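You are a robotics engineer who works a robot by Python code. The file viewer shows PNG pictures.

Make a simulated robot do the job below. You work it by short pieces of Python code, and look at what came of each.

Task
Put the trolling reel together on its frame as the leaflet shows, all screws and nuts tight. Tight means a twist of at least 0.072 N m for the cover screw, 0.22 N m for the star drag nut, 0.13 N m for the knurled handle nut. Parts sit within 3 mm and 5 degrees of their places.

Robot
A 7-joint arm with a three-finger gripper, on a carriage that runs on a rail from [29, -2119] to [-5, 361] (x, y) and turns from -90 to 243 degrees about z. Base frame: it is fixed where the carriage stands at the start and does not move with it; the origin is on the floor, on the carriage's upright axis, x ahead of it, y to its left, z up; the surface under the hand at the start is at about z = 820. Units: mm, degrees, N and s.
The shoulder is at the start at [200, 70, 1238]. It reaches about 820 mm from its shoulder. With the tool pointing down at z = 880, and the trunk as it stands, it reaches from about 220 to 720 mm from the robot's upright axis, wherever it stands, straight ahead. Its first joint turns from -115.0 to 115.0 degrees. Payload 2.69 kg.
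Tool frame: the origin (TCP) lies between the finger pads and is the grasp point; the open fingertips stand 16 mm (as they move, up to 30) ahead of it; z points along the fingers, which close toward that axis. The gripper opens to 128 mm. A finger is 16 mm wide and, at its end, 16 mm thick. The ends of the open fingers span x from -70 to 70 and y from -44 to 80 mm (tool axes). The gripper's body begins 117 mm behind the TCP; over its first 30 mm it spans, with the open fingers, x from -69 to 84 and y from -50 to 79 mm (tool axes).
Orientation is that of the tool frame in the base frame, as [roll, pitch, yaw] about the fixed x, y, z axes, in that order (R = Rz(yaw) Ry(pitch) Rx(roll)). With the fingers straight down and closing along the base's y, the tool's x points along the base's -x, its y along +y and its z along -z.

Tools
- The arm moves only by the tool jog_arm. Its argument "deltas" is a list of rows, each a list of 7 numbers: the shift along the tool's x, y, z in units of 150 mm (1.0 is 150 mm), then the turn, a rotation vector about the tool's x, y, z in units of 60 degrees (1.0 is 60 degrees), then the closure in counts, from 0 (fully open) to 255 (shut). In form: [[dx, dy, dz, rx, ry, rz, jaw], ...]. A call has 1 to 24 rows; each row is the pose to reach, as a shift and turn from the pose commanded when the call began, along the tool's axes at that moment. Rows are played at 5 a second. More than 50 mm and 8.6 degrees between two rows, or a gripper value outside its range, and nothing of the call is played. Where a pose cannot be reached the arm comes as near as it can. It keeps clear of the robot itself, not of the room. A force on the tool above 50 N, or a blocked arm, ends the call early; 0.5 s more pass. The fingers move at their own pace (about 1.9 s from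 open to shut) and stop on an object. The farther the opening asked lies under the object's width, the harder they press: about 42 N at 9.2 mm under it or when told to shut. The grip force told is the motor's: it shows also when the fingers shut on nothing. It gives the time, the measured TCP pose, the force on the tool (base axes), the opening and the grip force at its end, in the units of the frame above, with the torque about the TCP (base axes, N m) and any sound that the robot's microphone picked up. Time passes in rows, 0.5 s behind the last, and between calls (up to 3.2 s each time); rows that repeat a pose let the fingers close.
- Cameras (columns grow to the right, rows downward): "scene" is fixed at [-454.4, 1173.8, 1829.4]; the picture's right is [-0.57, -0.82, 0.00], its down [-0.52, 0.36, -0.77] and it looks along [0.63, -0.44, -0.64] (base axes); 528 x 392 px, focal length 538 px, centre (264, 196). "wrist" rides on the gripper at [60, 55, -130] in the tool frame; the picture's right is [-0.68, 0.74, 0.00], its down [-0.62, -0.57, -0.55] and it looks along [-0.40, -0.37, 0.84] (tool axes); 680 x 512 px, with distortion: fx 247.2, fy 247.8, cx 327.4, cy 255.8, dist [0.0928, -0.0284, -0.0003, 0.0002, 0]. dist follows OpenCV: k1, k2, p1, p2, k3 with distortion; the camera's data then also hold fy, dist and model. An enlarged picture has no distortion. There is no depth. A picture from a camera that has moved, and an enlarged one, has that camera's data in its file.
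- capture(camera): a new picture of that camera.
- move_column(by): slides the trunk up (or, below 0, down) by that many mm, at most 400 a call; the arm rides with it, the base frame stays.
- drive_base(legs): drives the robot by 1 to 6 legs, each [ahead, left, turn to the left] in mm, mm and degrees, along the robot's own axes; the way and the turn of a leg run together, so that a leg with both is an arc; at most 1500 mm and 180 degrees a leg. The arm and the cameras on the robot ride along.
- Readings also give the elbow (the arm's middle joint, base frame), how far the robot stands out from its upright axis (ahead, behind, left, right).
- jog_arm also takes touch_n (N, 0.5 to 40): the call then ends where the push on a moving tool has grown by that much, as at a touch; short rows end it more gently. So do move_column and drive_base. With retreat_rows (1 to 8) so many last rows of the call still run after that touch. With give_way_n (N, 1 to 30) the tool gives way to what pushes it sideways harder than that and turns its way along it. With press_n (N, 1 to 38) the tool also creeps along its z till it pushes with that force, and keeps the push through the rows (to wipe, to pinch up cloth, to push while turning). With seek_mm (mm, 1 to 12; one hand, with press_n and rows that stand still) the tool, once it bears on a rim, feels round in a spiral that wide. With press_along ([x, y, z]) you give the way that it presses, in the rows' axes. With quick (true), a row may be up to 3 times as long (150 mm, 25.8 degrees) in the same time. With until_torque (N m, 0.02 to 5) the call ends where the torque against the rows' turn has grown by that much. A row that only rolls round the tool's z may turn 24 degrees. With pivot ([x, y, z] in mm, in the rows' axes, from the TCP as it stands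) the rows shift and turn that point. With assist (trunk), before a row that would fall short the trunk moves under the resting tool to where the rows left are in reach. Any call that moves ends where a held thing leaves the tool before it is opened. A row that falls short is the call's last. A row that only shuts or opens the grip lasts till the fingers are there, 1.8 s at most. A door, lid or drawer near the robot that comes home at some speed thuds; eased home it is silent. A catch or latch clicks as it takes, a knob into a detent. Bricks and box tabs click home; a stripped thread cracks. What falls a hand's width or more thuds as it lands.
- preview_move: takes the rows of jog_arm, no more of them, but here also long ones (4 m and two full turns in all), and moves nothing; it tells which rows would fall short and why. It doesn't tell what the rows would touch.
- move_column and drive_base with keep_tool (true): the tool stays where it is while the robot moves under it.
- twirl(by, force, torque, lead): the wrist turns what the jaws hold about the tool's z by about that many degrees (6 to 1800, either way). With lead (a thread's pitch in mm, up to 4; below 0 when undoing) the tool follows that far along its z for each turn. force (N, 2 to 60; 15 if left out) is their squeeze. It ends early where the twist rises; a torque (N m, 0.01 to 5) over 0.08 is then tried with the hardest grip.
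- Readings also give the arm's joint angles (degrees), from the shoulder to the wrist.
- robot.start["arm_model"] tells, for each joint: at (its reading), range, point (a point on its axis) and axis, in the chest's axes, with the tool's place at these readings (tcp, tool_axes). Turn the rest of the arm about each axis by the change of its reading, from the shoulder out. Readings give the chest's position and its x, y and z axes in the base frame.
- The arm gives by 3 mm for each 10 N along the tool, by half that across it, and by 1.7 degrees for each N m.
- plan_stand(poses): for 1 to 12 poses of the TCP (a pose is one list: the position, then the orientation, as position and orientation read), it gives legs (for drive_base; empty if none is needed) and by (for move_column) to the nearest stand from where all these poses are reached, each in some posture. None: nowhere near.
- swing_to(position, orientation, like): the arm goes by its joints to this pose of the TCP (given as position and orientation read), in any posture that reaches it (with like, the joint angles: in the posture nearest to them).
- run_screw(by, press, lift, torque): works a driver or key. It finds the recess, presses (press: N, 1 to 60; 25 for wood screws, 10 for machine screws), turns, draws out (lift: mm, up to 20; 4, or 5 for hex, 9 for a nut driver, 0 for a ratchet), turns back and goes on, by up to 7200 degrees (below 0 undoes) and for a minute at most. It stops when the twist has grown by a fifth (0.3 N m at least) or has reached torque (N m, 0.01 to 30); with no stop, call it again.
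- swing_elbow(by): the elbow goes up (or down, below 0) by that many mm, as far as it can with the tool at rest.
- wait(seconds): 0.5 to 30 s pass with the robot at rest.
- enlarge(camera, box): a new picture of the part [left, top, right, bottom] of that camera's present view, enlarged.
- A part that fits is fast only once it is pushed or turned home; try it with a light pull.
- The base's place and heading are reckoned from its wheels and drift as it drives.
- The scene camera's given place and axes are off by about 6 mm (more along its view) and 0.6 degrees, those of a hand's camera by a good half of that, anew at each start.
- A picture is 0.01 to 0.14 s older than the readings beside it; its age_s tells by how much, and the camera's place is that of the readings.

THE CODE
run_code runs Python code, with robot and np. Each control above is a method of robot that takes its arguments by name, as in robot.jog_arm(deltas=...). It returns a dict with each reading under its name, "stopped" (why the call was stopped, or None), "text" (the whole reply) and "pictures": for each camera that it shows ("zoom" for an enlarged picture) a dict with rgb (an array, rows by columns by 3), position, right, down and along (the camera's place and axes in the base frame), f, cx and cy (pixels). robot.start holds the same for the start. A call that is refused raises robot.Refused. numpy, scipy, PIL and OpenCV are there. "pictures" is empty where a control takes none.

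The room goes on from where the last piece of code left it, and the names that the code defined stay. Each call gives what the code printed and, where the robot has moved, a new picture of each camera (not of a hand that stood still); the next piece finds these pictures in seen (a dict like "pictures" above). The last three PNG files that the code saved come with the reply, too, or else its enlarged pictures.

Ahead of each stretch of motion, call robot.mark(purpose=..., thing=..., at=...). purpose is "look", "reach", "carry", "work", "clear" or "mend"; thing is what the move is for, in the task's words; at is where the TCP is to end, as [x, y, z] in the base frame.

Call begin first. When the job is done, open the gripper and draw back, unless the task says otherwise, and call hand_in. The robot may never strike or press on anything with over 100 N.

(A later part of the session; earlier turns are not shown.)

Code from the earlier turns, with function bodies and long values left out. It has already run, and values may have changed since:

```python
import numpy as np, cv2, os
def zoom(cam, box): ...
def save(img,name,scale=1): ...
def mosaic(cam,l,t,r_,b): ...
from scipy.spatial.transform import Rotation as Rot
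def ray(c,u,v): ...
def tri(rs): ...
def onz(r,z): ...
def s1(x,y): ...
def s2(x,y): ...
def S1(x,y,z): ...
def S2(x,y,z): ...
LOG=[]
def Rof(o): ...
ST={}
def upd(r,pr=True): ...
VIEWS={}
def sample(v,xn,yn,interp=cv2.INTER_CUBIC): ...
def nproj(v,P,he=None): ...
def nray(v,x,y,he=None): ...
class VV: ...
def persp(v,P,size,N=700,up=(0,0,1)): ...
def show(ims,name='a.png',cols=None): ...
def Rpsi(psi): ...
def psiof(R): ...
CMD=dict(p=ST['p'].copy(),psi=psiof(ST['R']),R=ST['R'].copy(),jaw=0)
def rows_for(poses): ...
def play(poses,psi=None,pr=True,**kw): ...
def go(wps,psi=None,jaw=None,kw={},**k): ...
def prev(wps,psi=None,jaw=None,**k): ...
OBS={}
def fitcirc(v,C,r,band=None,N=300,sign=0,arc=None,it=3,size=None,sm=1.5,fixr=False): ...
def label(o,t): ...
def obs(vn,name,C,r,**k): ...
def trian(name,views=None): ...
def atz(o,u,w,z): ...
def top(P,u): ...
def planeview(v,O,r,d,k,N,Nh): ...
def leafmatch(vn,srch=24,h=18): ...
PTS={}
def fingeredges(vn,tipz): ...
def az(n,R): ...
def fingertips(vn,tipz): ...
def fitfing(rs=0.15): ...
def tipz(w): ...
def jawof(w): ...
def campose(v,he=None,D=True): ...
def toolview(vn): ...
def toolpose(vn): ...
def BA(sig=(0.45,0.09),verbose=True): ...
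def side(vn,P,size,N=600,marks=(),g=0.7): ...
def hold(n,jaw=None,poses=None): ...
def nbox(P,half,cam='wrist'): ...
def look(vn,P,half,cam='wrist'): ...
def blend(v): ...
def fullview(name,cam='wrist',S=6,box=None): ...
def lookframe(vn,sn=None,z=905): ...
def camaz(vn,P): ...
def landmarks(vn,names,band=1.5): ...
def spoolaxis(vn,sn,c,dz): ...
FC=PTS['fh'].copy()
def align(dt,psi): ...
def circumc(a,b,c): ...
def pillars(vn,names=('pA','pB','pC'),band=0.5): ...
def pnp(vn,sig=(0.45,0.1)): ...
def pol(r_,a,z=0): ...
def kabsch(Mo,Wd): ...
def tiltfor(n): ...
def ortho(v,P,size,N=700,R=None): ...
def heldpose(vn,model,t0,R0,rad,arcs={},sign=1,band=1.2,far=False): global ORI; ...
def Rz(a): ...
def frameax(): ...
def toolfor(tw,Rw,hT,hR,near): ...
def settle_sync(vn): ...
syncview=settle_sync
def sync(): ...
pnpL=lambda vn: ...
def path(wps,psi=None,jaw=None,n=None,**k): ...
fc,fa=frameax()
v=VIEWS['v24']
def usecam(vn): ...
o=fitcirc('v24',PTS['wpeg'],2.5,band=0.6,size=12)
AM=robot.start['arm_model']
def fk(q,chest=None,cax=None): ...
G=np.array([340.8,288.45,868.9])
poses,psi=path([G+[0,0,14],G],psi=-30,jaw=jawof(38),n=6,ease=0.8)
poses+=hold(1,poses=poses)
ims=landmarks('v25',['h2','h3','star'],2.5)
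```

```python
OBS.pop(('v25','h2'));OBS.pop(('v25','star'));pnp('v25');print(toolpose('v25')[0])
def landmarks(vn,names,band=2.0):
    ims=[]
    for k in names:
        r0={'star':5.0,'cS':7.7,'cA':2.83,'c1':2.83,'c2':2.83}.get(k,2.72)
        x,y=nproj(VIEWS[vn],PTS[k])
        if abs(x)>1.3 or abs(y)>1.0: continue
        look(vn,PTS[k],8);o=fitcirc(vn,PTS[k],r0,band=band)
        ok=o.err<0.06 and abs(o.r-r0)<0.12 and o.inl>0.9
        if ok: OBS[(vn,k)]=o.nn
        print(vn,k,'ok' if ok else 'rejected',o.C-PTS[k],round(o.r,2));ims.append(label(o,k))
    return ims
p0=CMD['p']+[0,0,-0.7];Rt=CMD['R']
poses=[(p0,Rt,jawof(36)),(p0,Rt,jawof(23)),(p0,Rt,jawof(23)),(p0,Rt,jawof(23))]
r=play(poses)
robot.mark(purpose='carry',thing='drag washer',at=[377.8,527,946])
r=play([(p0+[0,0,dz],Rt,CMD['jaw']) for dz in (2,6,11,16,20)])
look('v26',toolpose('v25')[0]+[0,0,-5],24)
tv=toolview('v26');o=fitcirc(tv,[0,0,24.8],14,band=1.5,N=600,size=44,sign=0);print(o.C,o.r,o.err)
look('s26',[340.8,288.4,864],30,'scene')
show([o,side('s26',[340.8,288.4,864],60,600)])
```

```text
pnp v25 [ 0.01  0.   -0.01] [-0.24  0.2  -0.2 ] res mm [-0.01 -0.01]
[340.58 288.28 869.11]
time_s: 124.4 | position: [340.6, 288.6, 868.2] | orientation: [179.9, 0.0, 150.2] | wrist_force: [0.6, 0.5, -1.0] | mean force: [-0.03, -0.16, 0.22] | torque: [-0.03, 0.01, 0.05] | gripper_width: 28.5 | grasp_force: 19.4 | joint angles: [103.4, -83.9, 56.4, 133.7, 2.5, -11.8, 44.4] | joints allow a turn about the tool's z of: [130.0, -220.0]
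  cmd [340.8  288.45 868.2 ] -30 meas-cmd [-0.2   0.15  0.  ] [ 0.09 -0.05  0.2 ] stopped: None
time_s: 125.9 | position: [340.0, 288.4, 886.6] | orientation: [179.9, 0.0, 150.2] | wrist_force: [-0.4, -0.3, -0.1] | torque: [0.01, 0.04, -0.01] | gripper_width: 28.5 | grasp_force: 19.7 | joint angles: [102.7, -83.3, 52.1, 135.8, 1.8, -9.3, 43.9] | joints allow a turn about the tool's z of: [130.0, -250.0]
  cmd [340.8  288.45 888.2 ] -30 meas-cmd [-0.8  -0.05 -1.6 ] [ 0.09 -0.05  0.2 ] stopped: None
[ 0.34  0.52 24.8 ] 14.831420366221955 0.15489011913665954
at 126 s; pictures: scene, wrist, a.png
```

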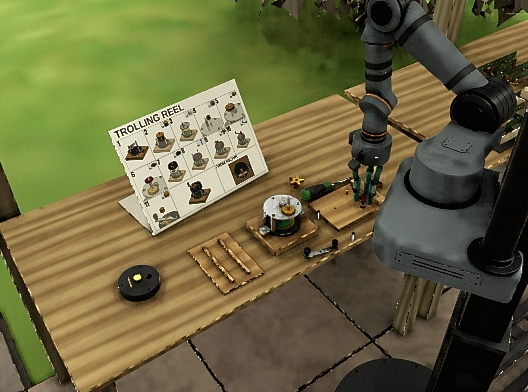

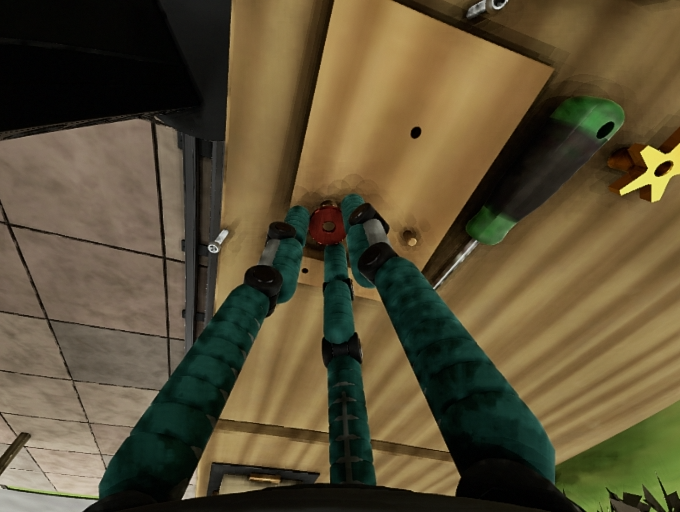

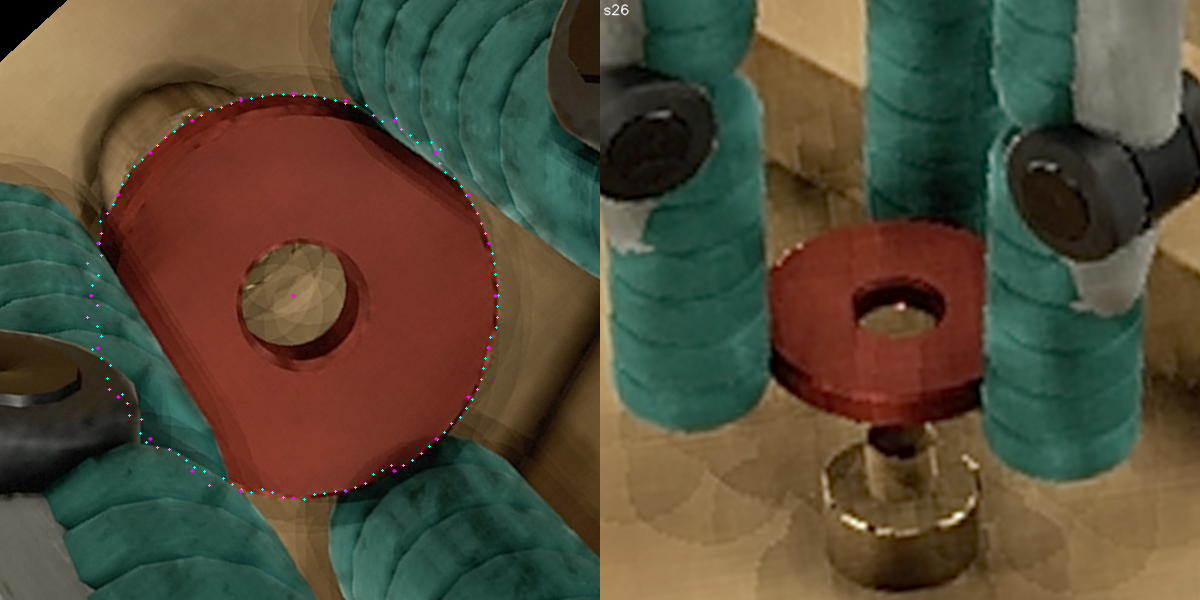

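```python
sync()
p0=CMD['p'];T=np.array([377.8,527.1,1001.0])
wp=[p0+[0,0,50],[370,465,1022],[T[0],T[1],1020],T]
r=go(wp,psi=-30,n=12,rnd=45,ease=0.9)
look('v27',[FC[0]-10,FC[1],915],62);look('v27',T-[0,0,30],25);look('s27',T-[0,0,45],45,'scene')
ims=pillars('v27',('pA','pC'))+landmarks('v27',['h1'],2);pnp('v27')
p,R=toolpose('v27');print(p)
a=ortho(VIEWS['s24'],[377.8,527.1,965.2],14,300);a.circ(a.P,1.5,n=24)
b=ortho(VIEWS['s24'],[377.8,527.1,916.6],40,300);b.circ(b.P,15.9,n=24)
c=ortho(VIEWS['s27'],p+R@[0,0,24.3],36,300);c.circ(c.P,4.9,n=24)
show([side('v27',T-[0,0,45],90,600),side('s27',T-[0,0,45],90,600)]);show(ims+[a,b,c],'b.png')
```

```text
time_s: 128.8 | position: [378.5, 527.2, 1002.7] | orientation: [179.9, 0.0, 150.2] | wrist_force: [0.3, -1.2, 0.4] | torque: [0.0, 0.03, 0.02] | gripper_width: 28.5 | grasp_force: 18.6 | joint angles: [68.0, -85.8, 31.7, 123.1, -7.4, 29.1, 70.9] | joints allow a turn about the tool's z of: [100.0, -240.0]
  cmd [ 377.8  527.1 1001. ] -30 meas-cmd [0.7 0.1 1.7] [ 0.09 -0.05  0.2 ] stopped: None
v27 pA [-0.33 -0.08  0.  ] 2.55 0.02
v27 pC [-0.44 -0.23  0.  ] 2.65 0.04
v27 h1 ok [ 0.31 -0.13  0.  ] 2.63
pnp v27 [ 0.   -0.01 -0.13] [0.46 0.29 0.03] res mm [-0.01 -0.    0.03 -0.   -0.01  0.  ]
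[ 378.87  527.35 1002.81]
at 129 s; pictures: scene, wrist, a.png, b.png
```

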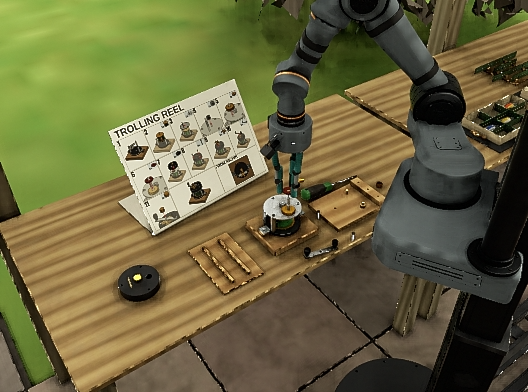

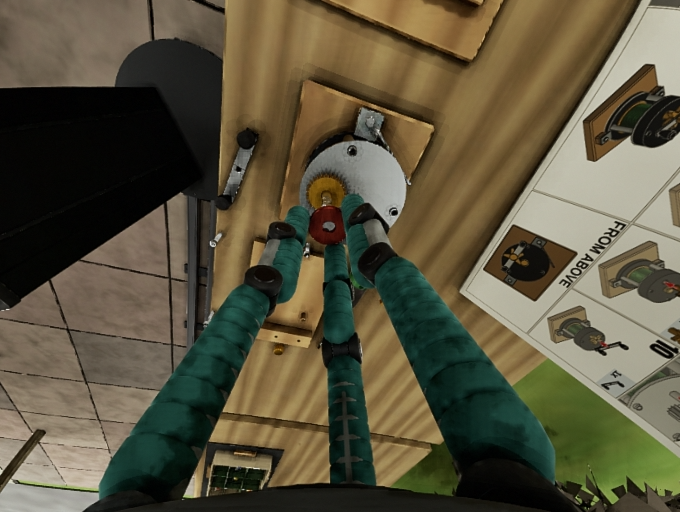

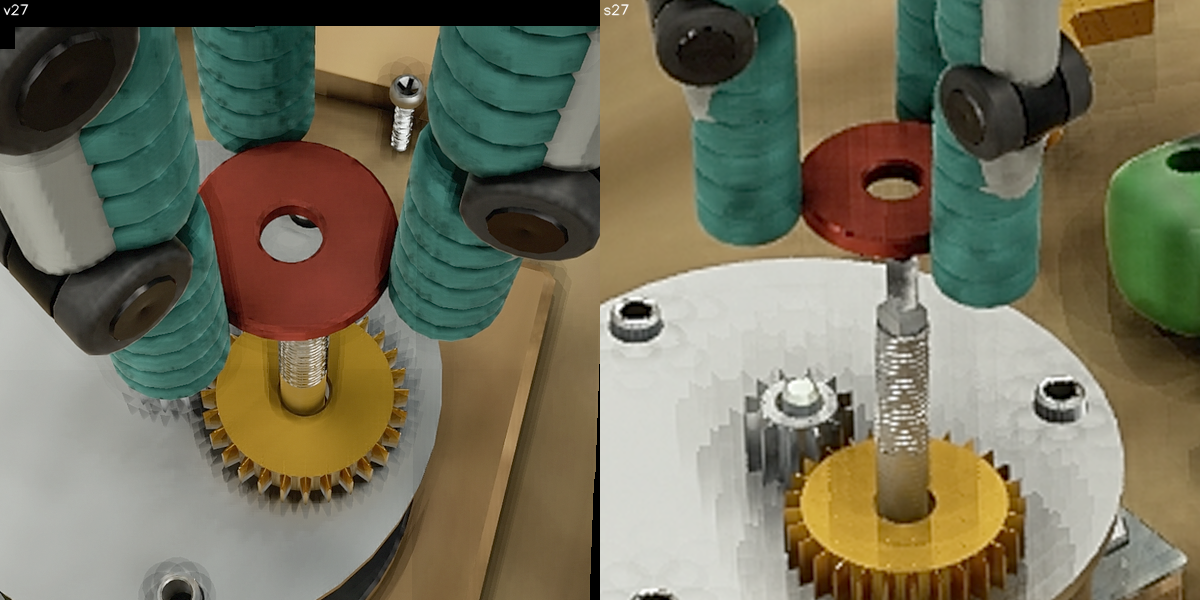

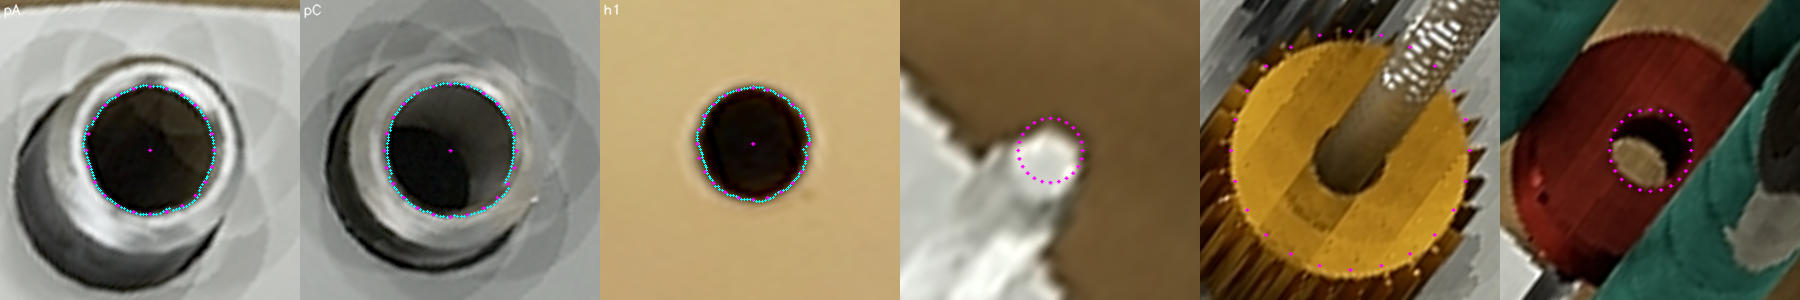

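```python
syncview('v27')
Rt=Rpsi(-30);T=np.array([377.15,527.3,CMD['p'][2]])
poses=[(T-[0,0,dz],Rt,CMD['jaw']) for dz in (1.5,5,9,13,17,20,22,24,26.5,30,34.5,39,43.5,48,52,55,57,58.5,60)]
r=play(poses,-30,touch_n=4)
look('v28',[FC[0]-10,FC[1],915],62);look('s28',[385,527,930],45,'scene')
show([side('v28',[385,527,925],80,700),side('s28',[385,527,930],80,700)])
```

```text
view tool [ 378.87  527.35 1002.81] - cmd [1.07 0.25 1.81] - meas [0.37 0.15 0.11] tilt [ 0.06 -0.1 ] psi -29.97
time_s: 133.1 | position: [377.0, 525.5, 945.1] | orientation: [-179.9, 0.0, 149.7] | wrist_force: [0.0, 0.4, 1.3] | torque: [-0.01, -0.04, -0.03] | gripper_width: 28.5 | grasp_force: 19.1 | joint angles: [71.8, -89.8, 43.1, 120.4, -5.0, 19.2, 74.2] | joints allow a turn about the tool's z of: [100.0, -240.0] | stopped in row 19: the force on the tool changed by as much as was asked; the commanded pose now lies on the row's line, as far along as the tool got
  cmd [377.  525.5 945.1] -30.3 meas-cmd [0. 0. 0.] [0. 0. 0.] stopped: stopped in row 19: the force on the tool changed by as much as was asked; the commanded pose now lies on the row's line, as far along as the tool got
at 133 s; pictures: scene, wrist, a.png
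```

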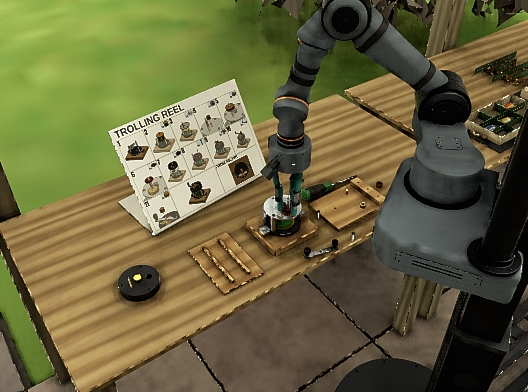

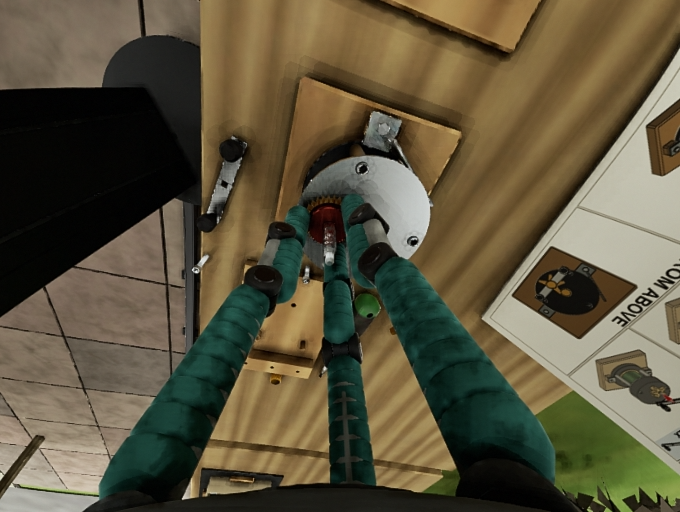

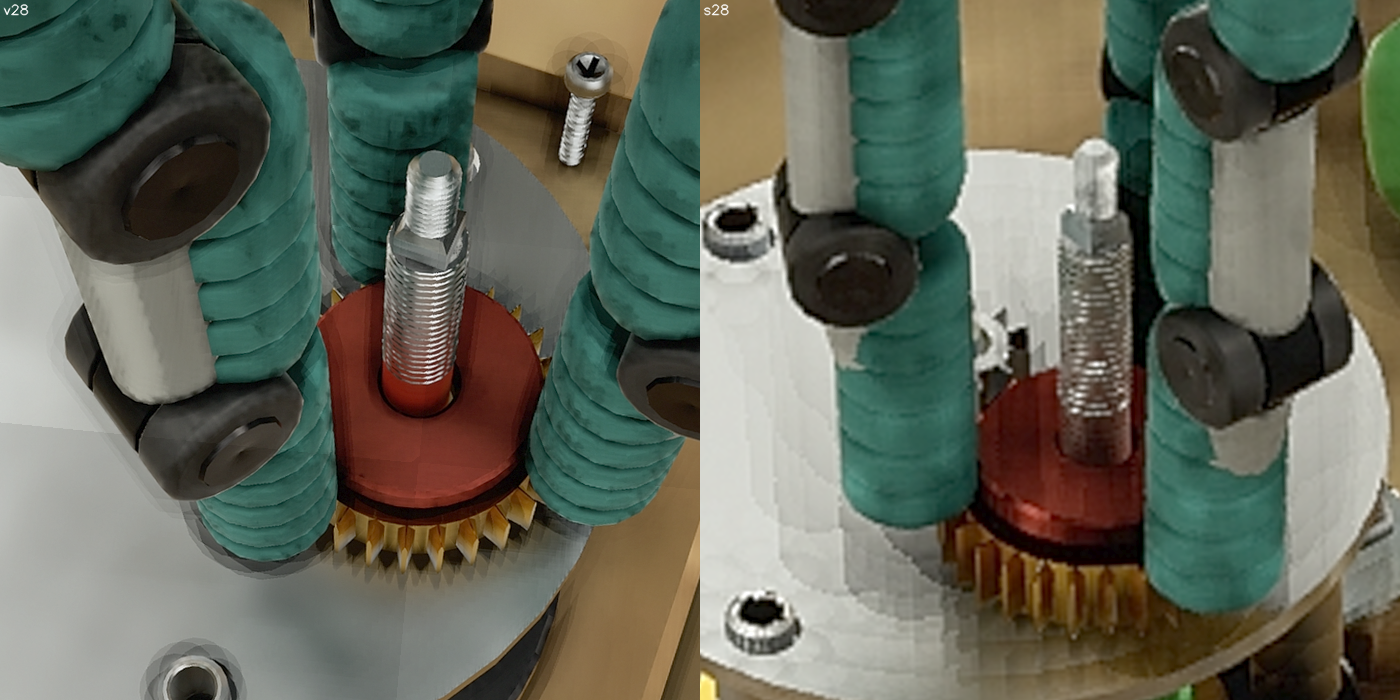

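```python
CM={'cA':pol(42.4,0),'c1':pol(42.4,110),'c2':pol(42.4,-110),'cS':pol(25,180)}
ct,cR,e=kabsch([CM[k] for k in CM],[PTS[k] for k in CM]);ca=np.degrees(np.arctan2(cR[1,0],cR[0,0]));print(ct,ca,e)
robot.mark(purpose='clear',thing='drag washer',at=[377.3,526.5,1005])
p0=CMD['p'].copy();Rt=CMD['R']
poses=[(p0+[0,0.5,1.5],Rt,jawof(36))]+[(p0+[0.3,1,dz],Rt,jawof(w_)) for dz,w_ in ((8,38),(26,42),(48,48),(62,54))]
r=play(poses,pr=False)
robot.mark(purpose='reach',thing='cover',at=[ct[0],ct[1],852])
wp=[[395,600,1008],[ct[0]-3,ct[1]-25,935],[ct[0],ct[1],884]]
r=go(wp,psi=19,jaw=jawof(116),n=16,rnd=45,ease=0.9,jaw_win=(0,0.6),rot_win=(0.1,0.85))
look('v29',ct,58);look('s29',[FC[0],FC[1],920],60,'scene')
ims=landmarks('v29',['cA','c1','c2','cS'],2.5);pnp('v29');print(toolpose('v29')[0])
show([side('v29',ct,140,700),side('s29',[FC[0],FC[1],920],115,700)])
```

```text
[444.59 928.93 842.07] 79.66576916653221 [0.07 0.07 0.07 0.02]
time_s: 138.6 | position: [443.9, 929.4, 883.3] | orientation: [179.8, -0.1, -161.1] | wrist_force: [-0.2, -0.4, 0.4] | torque: [-0.01, 0.0, -0.02] | gripper_width: 115.7 | grasp_force: 0.0 | joint angles: [-15.5, -9.9, 89.1, 24.0, -22.2, 78.9, 14.4] | joints allow a turn about the tool's z of: [160.0, -180.0]
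  cmd [444.59 928.93 884.  ] 19 meas-cmd [-0.69  0.47 -0.7 ] [ 0.16  0.16 -0.1 ] stopped: None
v29 cA ok [-0.49 -0.79  0.  ] 2.85
v29 c1 ok [-0.63 -0.79  0.  ] 2.86
v29 c2 ok [-0.56 -0.86  0.  ] 2.85
v29 cS ok [-0.58 -0.88  0.  ] 7.71
pnp v29 [ 0.01 -0.02  0.05] [ 0.55  0.71 -0.19] res mm [-0.01 -0.03  0.    0.03 -0.    0.02  0.03 -0.02]
[444.42 930.17 882.89]
at 139 s; pictures: scene, wrist, a.png
```

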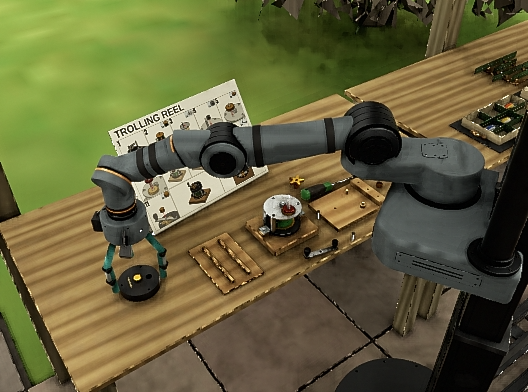

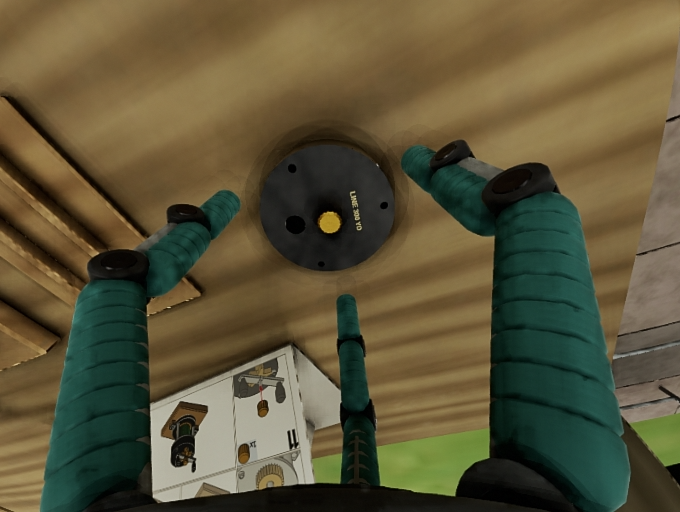

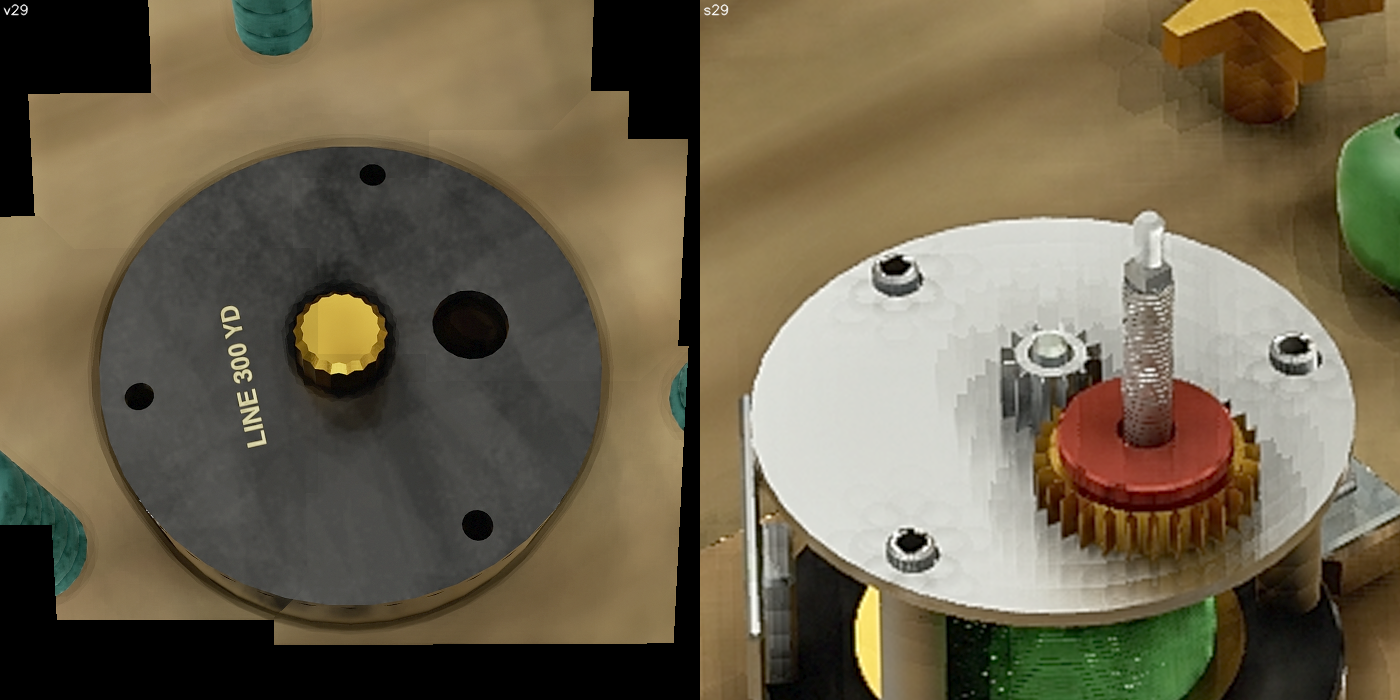

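```python
o=fitcirc('s29',[377.3,527.2,920.6],14,band=1.5,N=400,size=40,arc=(250,40));print('washer',o.C,o.r)
o2_=fitcirc('s29',[377.3,527.2,920.6],4.9,band=1.0,N=400,size=40,arc=(70,220));print('washer hole',o2_.C,o2_.r)
syncview('v29')
G=np.array([ct[0],ct[1],851.5])
poses,psi=path([G+[0,0,14],G],psi=19,jaw=jawof(109),n=5,ease=0.8)
poses+=hold(1,poses=poses)+hold(3,jawof(92),poses)
r=play(poses,psi)
look('v30',ct,58)
pg,Rg=toolpose('v30')
hT,hR,ims=heldpose('v30',CM,Rg.T@(ct-pg)*[0,0,1],Rg.T@cR,dict(cA=2.85,c1=2.85,c2=2.85,cS=7.7),band=1.8)
show([o,o2_]+ims)
```

```text
washer [376.05 527.91 920.6 ] 14.72514862029131
washer hole [377.04 526.87 920.6 ] 4.893455364257488
view tool [444.42 930.17 882.89] - cmd [-0.16  1.25 -1.11] - meas [ 0.52  0.77 -0.41] tilt [0.1  0.09] psi 18.98
time_s: 141.5 | position: [443.7, 925.8, 853.0] | orientation: [-180.0, 0.1, -161.0] | wrist_force: [0.1, 0.3, -0.6] | mean force: [-0.11, 0.04, 0.52] | torque: [0.03, 0.01, 0.0] | gripper_width: 98.9 | grasp_force: 24.5 | joint angles: [-23.2, 0.2, 95.3, 18.2, -22.4, 78.6, 12.4] | joints allow a turn about the tool's z of: [0.0, -10.0]
  cmd [444.59 928.93 851.5 ] 19 meas-cmd [-0.89 -3.13  1.5 ] [ 0.03 -0.09 -0.  ] stopped: None
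held [ 0.14  0.22 11.08] normal [-0. -0. -1.] res [-0.    0.01  0.02 -0.03  0.    0.   -0.   -0.  ]
at 141 s; pictures: scene, wrist
```

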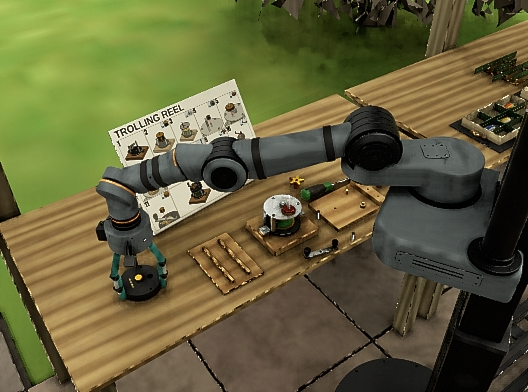

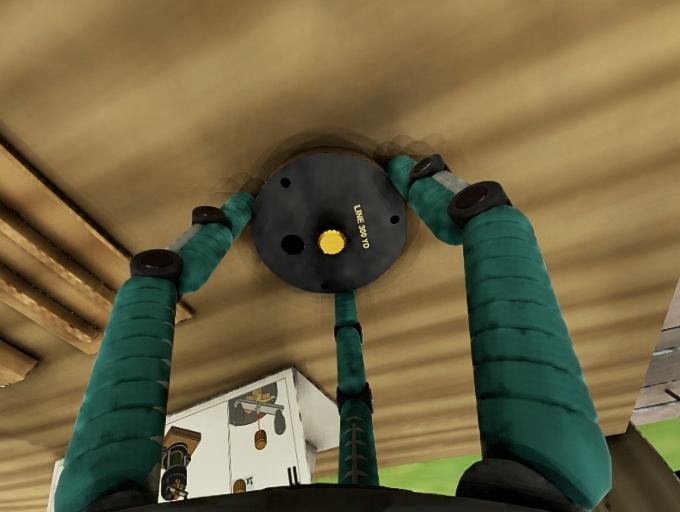

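```python
sync()
T,TILT,ps=toolfor([FC[0],FC[1],973],Rz(fa),hT,hR,-60);print(T,np.degrees(TILT),ps)
robot.mark(purpose='carry',thing='cover',at=[FC[0],FC[1],940.7])
p0=CMD['p']
wp=[p0+[-3,-6,75],[410,640,1026],[T[0],T[1],1026],T]
r=go(wp,psi=ps,n=18,rnd=35,ease=0.9,rot_win=(0.1,0.75))
look('v31',[FC[0],FC[1],960],58);look('v31',[FC[0],FC[1],870],85);look('s31',[FC[0],FC[1],945],70,'scene')
ims=landmarks('v31',['star','h1','h2','h3'],2.5)
look('v31',[[640,430,830],[700,500,920]],20);leafmatch('v31',srch=14);pnp('v31')
show([side('v31',[FC[0],FC[1],915],170,850),side('s31',[FC[0],FC[1],940],140,850)])
```

```text
[402.58 526.83 984.08] [-0.13  0.1   0.  ] -62.56642313429916
time_s: 145.9 | position: [404.0, 529.5, 982.1] | orientation: [-179.6, 0.1, 117.4] | wrist_force: [0.2, 0.0, -1.0] | torque: [0.0, 0.0, -0.01] | gripper_width: 98.9 | grasp_force: 25.8 | joint angles: [-37.4, 68.5, 34.5, 126.9, -6.4, 21.7, 57.4] | joints allow a turn about the tool's z of: [120.0, -250.0]
  cmd [402.58 526.83 984.08] -62.6 meas-cmd [ 1.42  2.67 -1.98] [-0.15  0.21 -0.03] stopped: None
v31 star rejected [-0.63  0.94  0.  ] 4.29
v31 h1 ok [0.18 0.99 0.  ] 2.62
v31 h2 rejected [2.33 0.09 0.  ] 4.38
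v31 h3 rejected [0.45 0.97 0.  ] 2.57
v31 2
pnp v31 [-0.06 -0.04 -0.01] [-0.25  0.94  0.81] res mm [-0.03  0.02 -0.03 -0.02  0.05  0.  ]
at 146 s; pictures: scene, wrist, a.png
```

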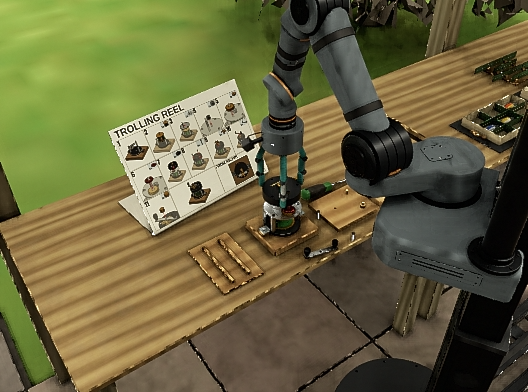

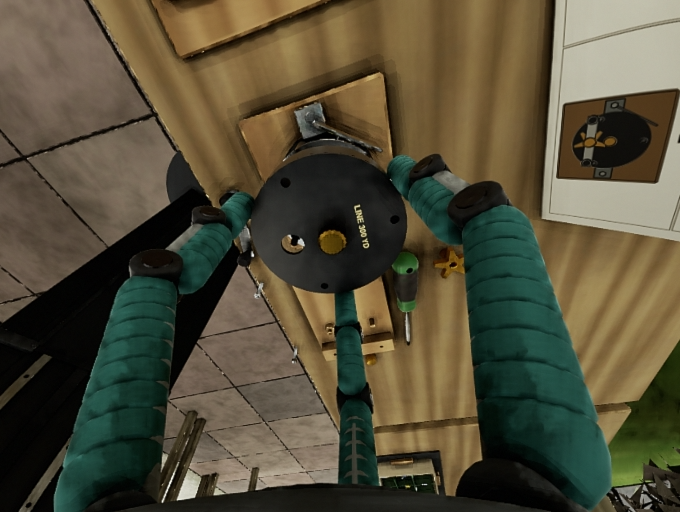

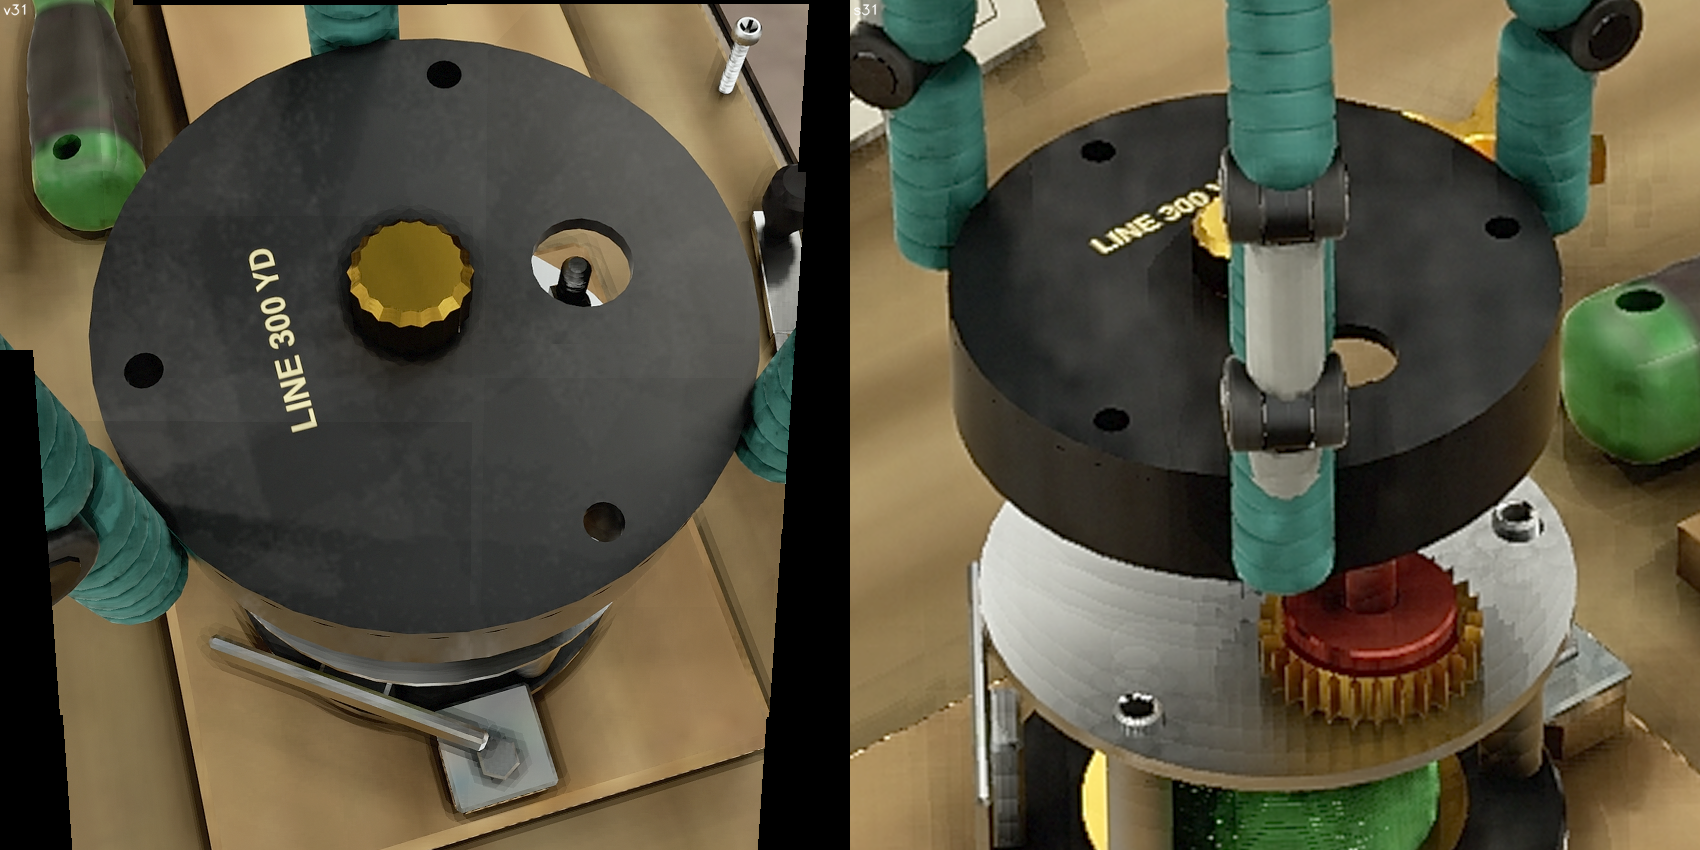

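```python
def covercheck(vn,sn):
    global hT,hR
    hT,hR,ims=heldpose(vn,CM,hT,hR,dict(cA=2.85,c1=2.85,c2=2.85,cS=7.7),band=0.8,sign=0)
    p,R=toolpose(vn);tw=p+R@hT;Rw=R@hR;print('wrist: cover',tw,'yaw %.2f'%np.degrees(np.arctan2(Rw[1,0],Rw[0,0])),'n',Rw[:,2]*100,'frame',FC[:2],round(fa,2))
    out=[]
    for k,kk in (('cA','pA'),('c2','pB'),('c1','pC')):
        P=tw+Rw@CM[k];o=fitcirc(sn,P,2.8,band=1.5,sign=1,N=240);out.append(o)
        t_,e=tri([nray(VIEWS[sn],*o.nn),nray(VIEWS[vn],*[float(x) for x in nproj(VIEWS[vn],P)])])
        print(k,'wrist',(P-PTS[kk])[:2],'scene',(o.C-PTS[kk])[:2],'tri',t_-PTS[kk]-[0,0,P[2]-PTS[kk][2]],np.round(e[0],2))
    return out
ims=covercheck('v31','s31')
b=ortho(VIEWS['v31'],[377.2,527.2,965.2],12,300).gam(.6);b.circ(b.P,1.5,n=24)
a=ortho(VIEWS['s29'],[377.2,527.2,965.2],12,300);a.circ(a.P,1.5,n=24)
show(ims+[a,b])
```

```text
held [ 0.17  0.2  11.08] normal [-0. -0. -1.] res [-0.01  0.01  0.03 -0.03  0.01 -0.01 -0.01  0.01]
wrist: cover [403.77 530.39 972.06] yaw 0.64 n [  0.17   0.42 100.  ] frame [402.69 527.03] 0.72
cA wrist [1.   3.34] scene [0.98 3.3 ] tri [ 1.    3.3  -0.03] 0.02
c2 wrist [1.04 3.43] scene [1.02 3.36] tri [ 1.03  3.37 -0.03] 0.03
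c1 wrist [1.19 3.31] scene [1.33 3.33] tri [1.23 3.37 0.1 ] 0.03
at 146 s; pictures: a.png
```

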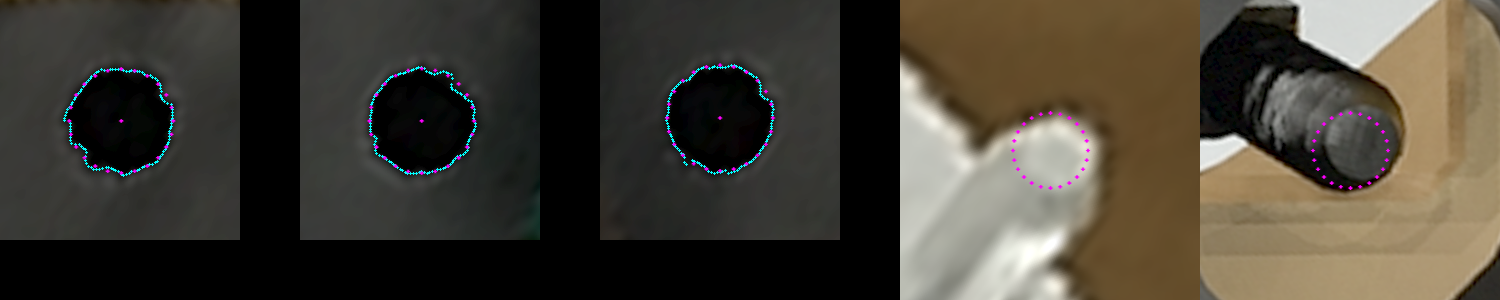

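```python
syncview('v31')
T,TILT,ps=toolfor([FC[0],FC[1],935.2],Rz(fa),hT,hR,-60);Rt=Rot.from_rotvec(TILT).as_matrix()@Rpsi(ps)
H=CMD['p'][2]-T[2];print(H)
poses=[(T+[0,0,H-dz],Rt,CMD['jaw']) for dz in (2,5,9.5,14,18.5,23,27.5,31.5,34.5,H,H)]
r=play(poses,ps,touch_n=4)
look('v32',[FC[0],FC[1],930],58);look('s32',[FC[0],FC[1],925],70,'scene')
ims=landmarks('v32',['h1','h3'],2.5)
look('v32',[[640,430,830],[700,500,920]],20);leafmatch('v32',srch=14);pnp('v32')
ims=covercheck('v32','s32')
show([side('v32',[FC[0],FC[1],925],140,700),side('s32',[FC[0],FC[1],925],130,700)])
```

```text
view tool [403.7  530.22 983.15] - cmd [ 1.12  3.4  -0.93] - meas [-0.3   0.72  1.05] tilt [-0.36  0.21] psi -62.63
36.865773978747825
time_s: 148.5 | position: [403.4, 526.3, 949.3] | orientation: [179.9, 0.0, 117.4] | wrist_force: [-0.2, 0.1, -0.3] | torque: [0.04, 0.01, -0.01] | gripper_width: 98.9 | grasp_force: 25.7 | joint angles: [-37.8, 70.0, 41.2, 126.6, -3.1, 14.0, 57.0] | joints allow a turn about the tool's z of: [120.0, -360.0]
  cmd [402.61 526.81 946.28] -62.6 meas-cmd [ 0.79 -0.51  3.02] [ 0.17 -0.2  -0.04] stopped: None
v32 h1 ok [-0.31 -2.03  0.  ] 2.65
v32 h3 ok [-0.46 -1.84  0.  ] 2.64
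v32 1
pnp v32 [0.09 0.05 0.05] [ 0.11  0.34 -0.25] res mm [ 0.05 -0.02 -0.05  0.01 -0.01 -0.  ]
held [ 0.18  0.21 11.09] normal [-0. -0. -1.] res [-0.    0.01  0.02 -0.02  0.   -0.   -0.    0.  ]
wrist: cover [403.59 527.09 937.63] yaw 0.70 n [ -0.15  -0.34 100.  ] frame [402.69 527.03] 0.72
cA wrist [0.82 0.08] scene [0.45 0.7 ] tri [ 0.92  0.13 -0.41] 0.23
c2 wrist [0.9  0.11] scene [0.49 0.73] tri [ 0.88  0.23 -0.24] 0.25
c1 wrist [ 0.96 -0.01] scene [0.69 0.73] tri [ 1.    0.19 -0.34] 0.29
at 149 s; pictures: scene, wrist, a.png
```

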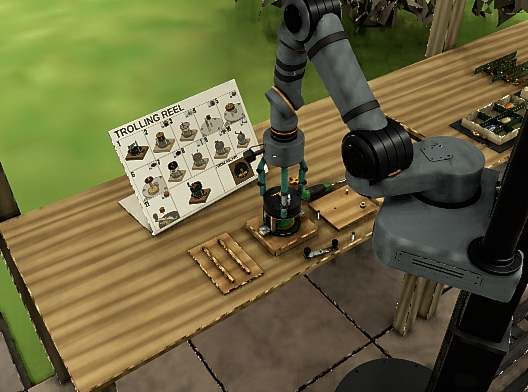

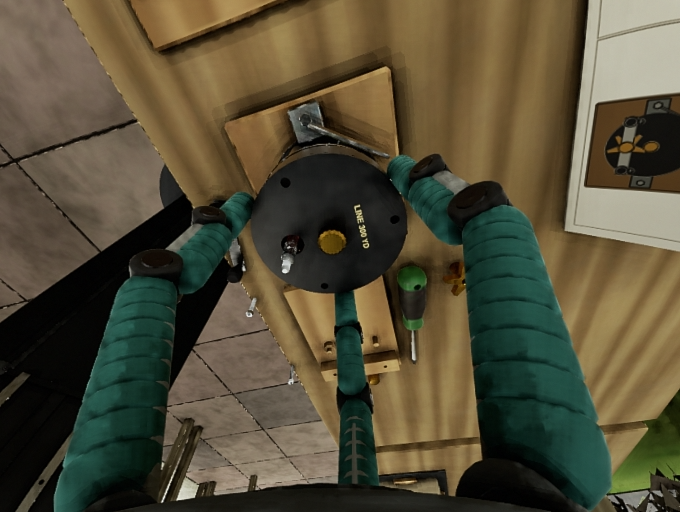

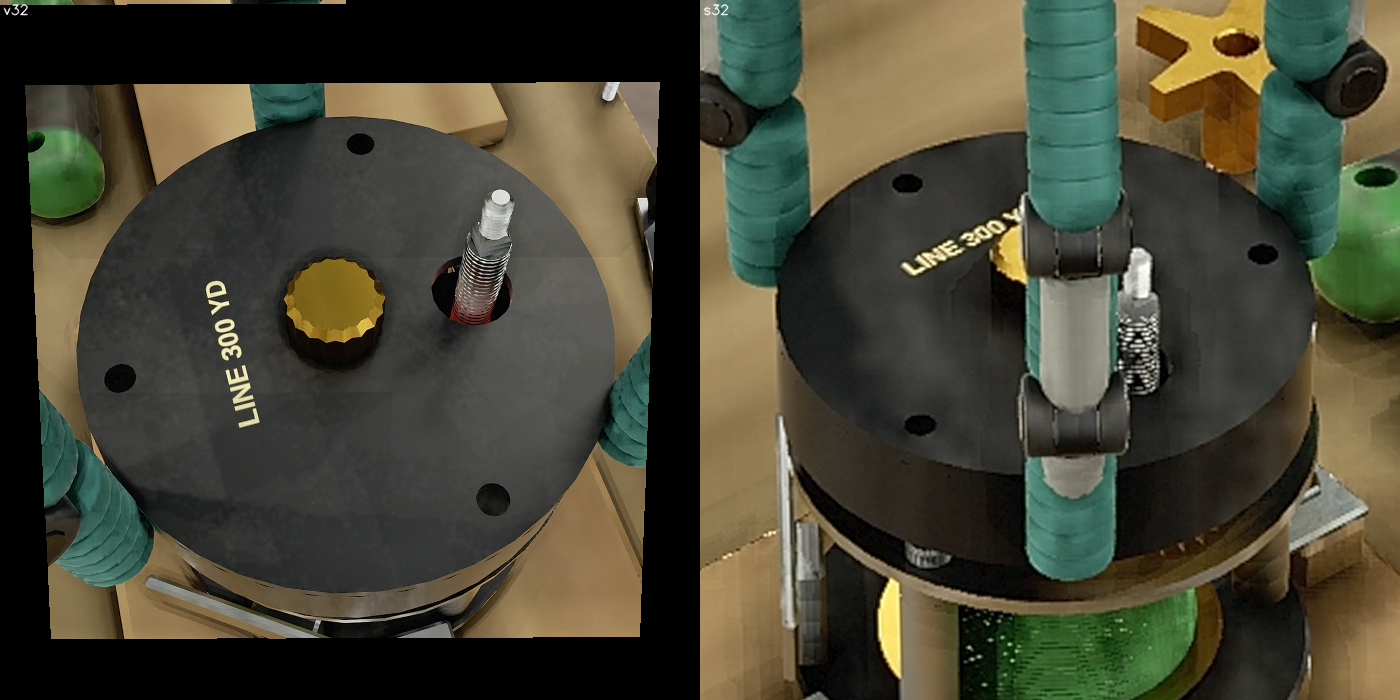

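```python
syncview('v32')
p0=CMD['p']+[-0.95,-0.35,0];Rt=Rot.from_rotvec([-0.002,0.001,0]).as_matrix()@CMD['R']
poses=[(p0-[0,0,dz],Rt,CMD['jaw']) for dz in (1,2,3.2,4.4,5.6,6.8,8,9,10,11,12,13,13)]
r=play(poses,touch_n=12)
look('v33',[FC[0],FC[1],930],58);look('s33',[FC[0],FC[1],925],70,'scene')
ims=landmarks('v33',['h1','h3'],2.5)
look('v33',[[640,430,830],[700,500,920]],20);leafmatch('v33',srch=14);pnp('v33')
ims=covercheck('v33','s33')
show([side('v33',[FC[0],FC[1],925],140,700),side('s33',[FC[0],FC[1],925],130,700)])
```

```text
view tool [403.49 526.82 948.72] - cmd [0.88 0.01 2.44] - meas [ 0.09  0.52 -0.58] tilt [ 0.13 -0.01] psi -62.58
time_s: 151.4 | position: [401.8, 527.0, 940.8] | orientation: [180.0, 0.2, 117.5] | wrist_force: [0.6, -0.8, 1.3] | torque: [-0.05, 0.04, 0.01] | gripper_width: 98.9 | grasp_force: 25.7 | joint angles: [-38.2, 70.3, 42.8, 126.5, -3.5, 12.3, 58.3] | joints allow a turn about the tool's z of: [120.0, -360.0] | stopped in row 12: the force on the tool changed by as much as was asked; the commanded pose now lies on the row's line, as far along as the tool got
  cmd [401.8 527.  940.8] -62.5 meas-cmd [0. 0. 0.] [0. 0. 0.] stopped: stopped in row 12: the force on the tool changed by as much as was asked; the commanded pose now lies on the row's line, as far along as the tool got
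v33 h1 ok [ 0.05 -0.82  0.  ] 2.67
v33 h3 ok [-0.08 -0.49  0.  ] 2.62
v33 1
pnp v33 [0.04 0.08 0.03] [ 0.07 -0.1  -0.19] res mm [-0.02 -0.03  0.02  0.03 -0.    0.  ]
held [ 0.18  0.25 11.  ] normal [-0. -0. -1.] res [-0.    0.01  0.02 -0.03  0.    0.   -0.   -0.  ]
wrist: cover [401.88 527.08 929.55] yaw 0.74 n [  0.02  -0.02 100.  ] frame [402.69 527.03] 0.72
cA wrist [-0.89  0.09] scene [-1.04  0.37] tri [-0.85  0.12 -0.17] 0.11
c2 wrist [-0.78  0.08] scene [-0.98  0.36] tri [-0.8   0.13 -0.12] 0.11
c1 wrist [-0.77 -0.03] scene [-1.03  0.41] tri [-0.78  0.05 -0.28] 0.16
at 151 s; pictures: scene, wrist, a.png
```

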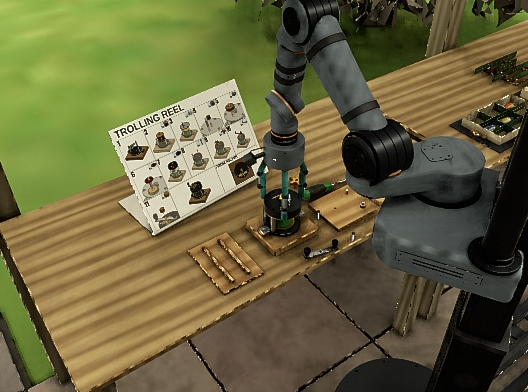

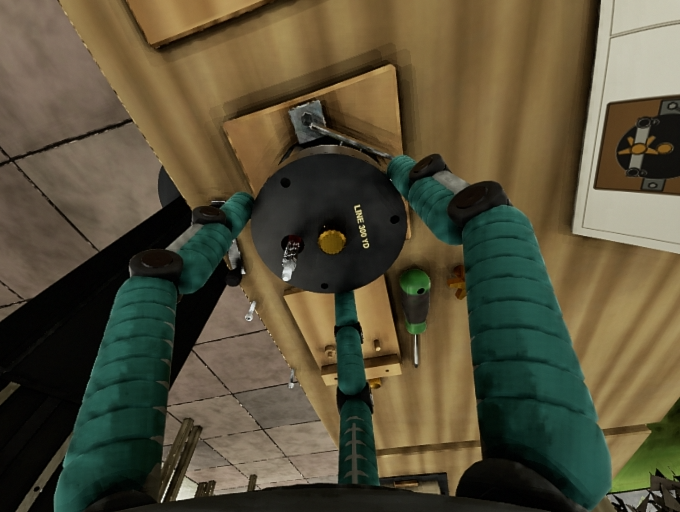

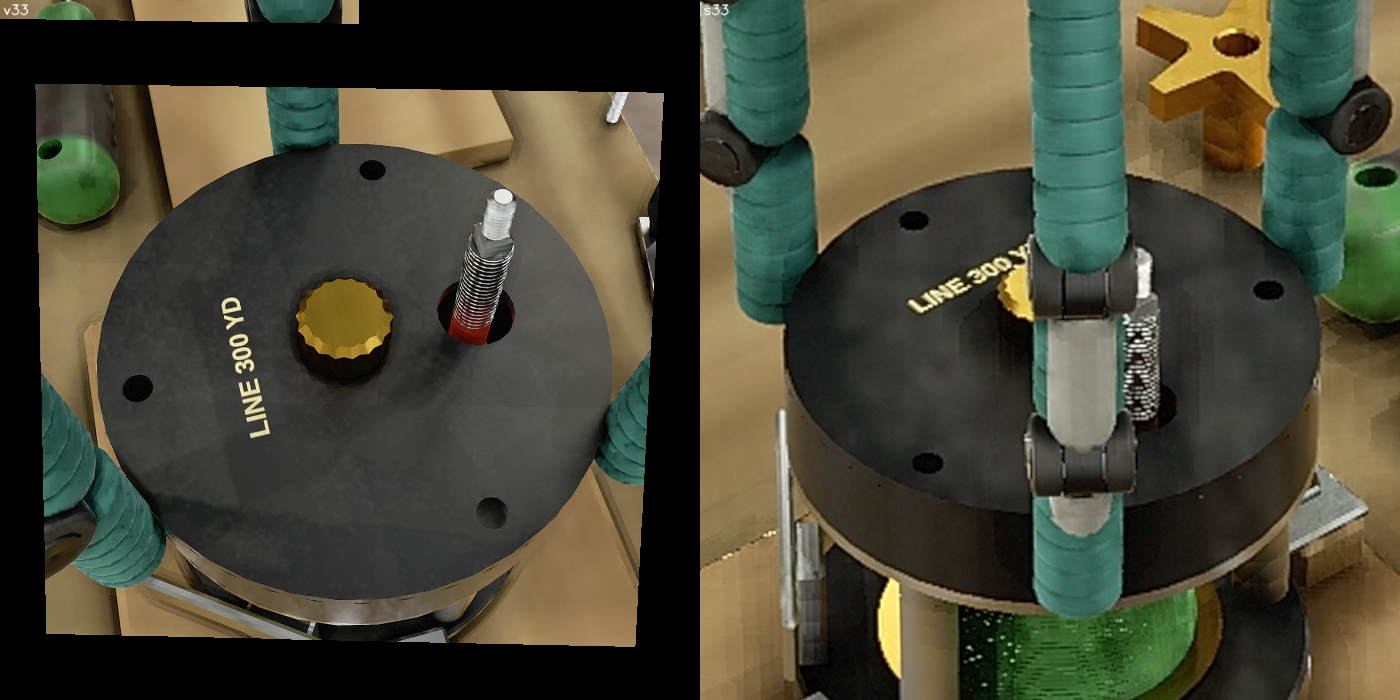

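```python
robot.mark(purpose='work',thing='cover',at=[FC[0],FC[1],940.7])
p0=CMD['p']+[0.85,-0.15,0.2]
r=play([(p0,CMD['R'],CMD['jaw'])]*2)
look('v34',[FC[0],FC[1],930],58);look('s34',[FC[0],FC[1],925],70,'scene')
ims=landmarks('v34',['h1','h3'],2.5)
look('v34',[[640,430,830],[700,500,920]],20);leafmatch('v34',srch=14);pnp('v34')
ims=covercheck('v34','s34')
# screws
SCR={}
im2=[]
for k,c,vs in (('A',[383.5,419.5,851],('s0','v2','v7')),('B',[262.5,397,851],('s0','v2','v22')),('C',[263.5,238,851],('s0','v0','v24'))):
    for vn in vs:
        o=ortho(VIEWS[vn],c,24,300);im2.append(label(o,vn+k))
show(im2,cols=3)
```

```text
time_s: 151.8 | position: [403.0, 526.5, 940.0] | orientation: [180.0, 0.2, 117.5] | wrist_force: [-1.0, 0.2, -0.4] | torque: [0.01, -0.01, 0.0] | gripper_width: 98.9 | grasp_force: 25.3 | joint angles: [-38.0, 70.3, 42.8, 126.4, -3.5, 12.5, 58.1] | joints allow a turn about the tool's z of: [120.0, -360.0]
  cmd [402.65 526.85 941.  ] -62.5 meas-cmd [ 0.35 -0.35 -1.  ] [0. 0. 0.] stopped: None
v34 h1 ok [0.56 0.49 0.  ] 2.65
v34 h3 ok [0.79 0.65 0.  ] 2.65
v34 1
pnp v34 [-0.03  0.06 -0.05] [-0.01  0.18  0.22] res mm [ 0.02 -0.03 -0.03  0.03  0.    0.  ]
held [ 0.16  0.21 11.06] normal [-0. -0. -1.] res [-0.    0.01  0.02 -0.03  0.    0.01 -0.   -0.01]
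wrist: cover [402.64 526.78 929.22] yaw 0.68 n [ -0.06   0.2  100.  ] frame [402.69 527.03] 0.72
cA wrist [-0.13 -0.25] scene [-0.21 -0.27] tri [-0.12 -0.32 -0.1 ] 0.01
c2 wrist [-0.07 -0.2 ] scene [-0.19 -0.27] tri [-0.1  -0.33 -0.12] 0.03
c1 wrist [ 0.03 -0.31] scene [-0.05 -0.35] tri [ 0.   -0.36 -0.06] 0.03
at 152 s; pictures: scene, wrist, a.png
```

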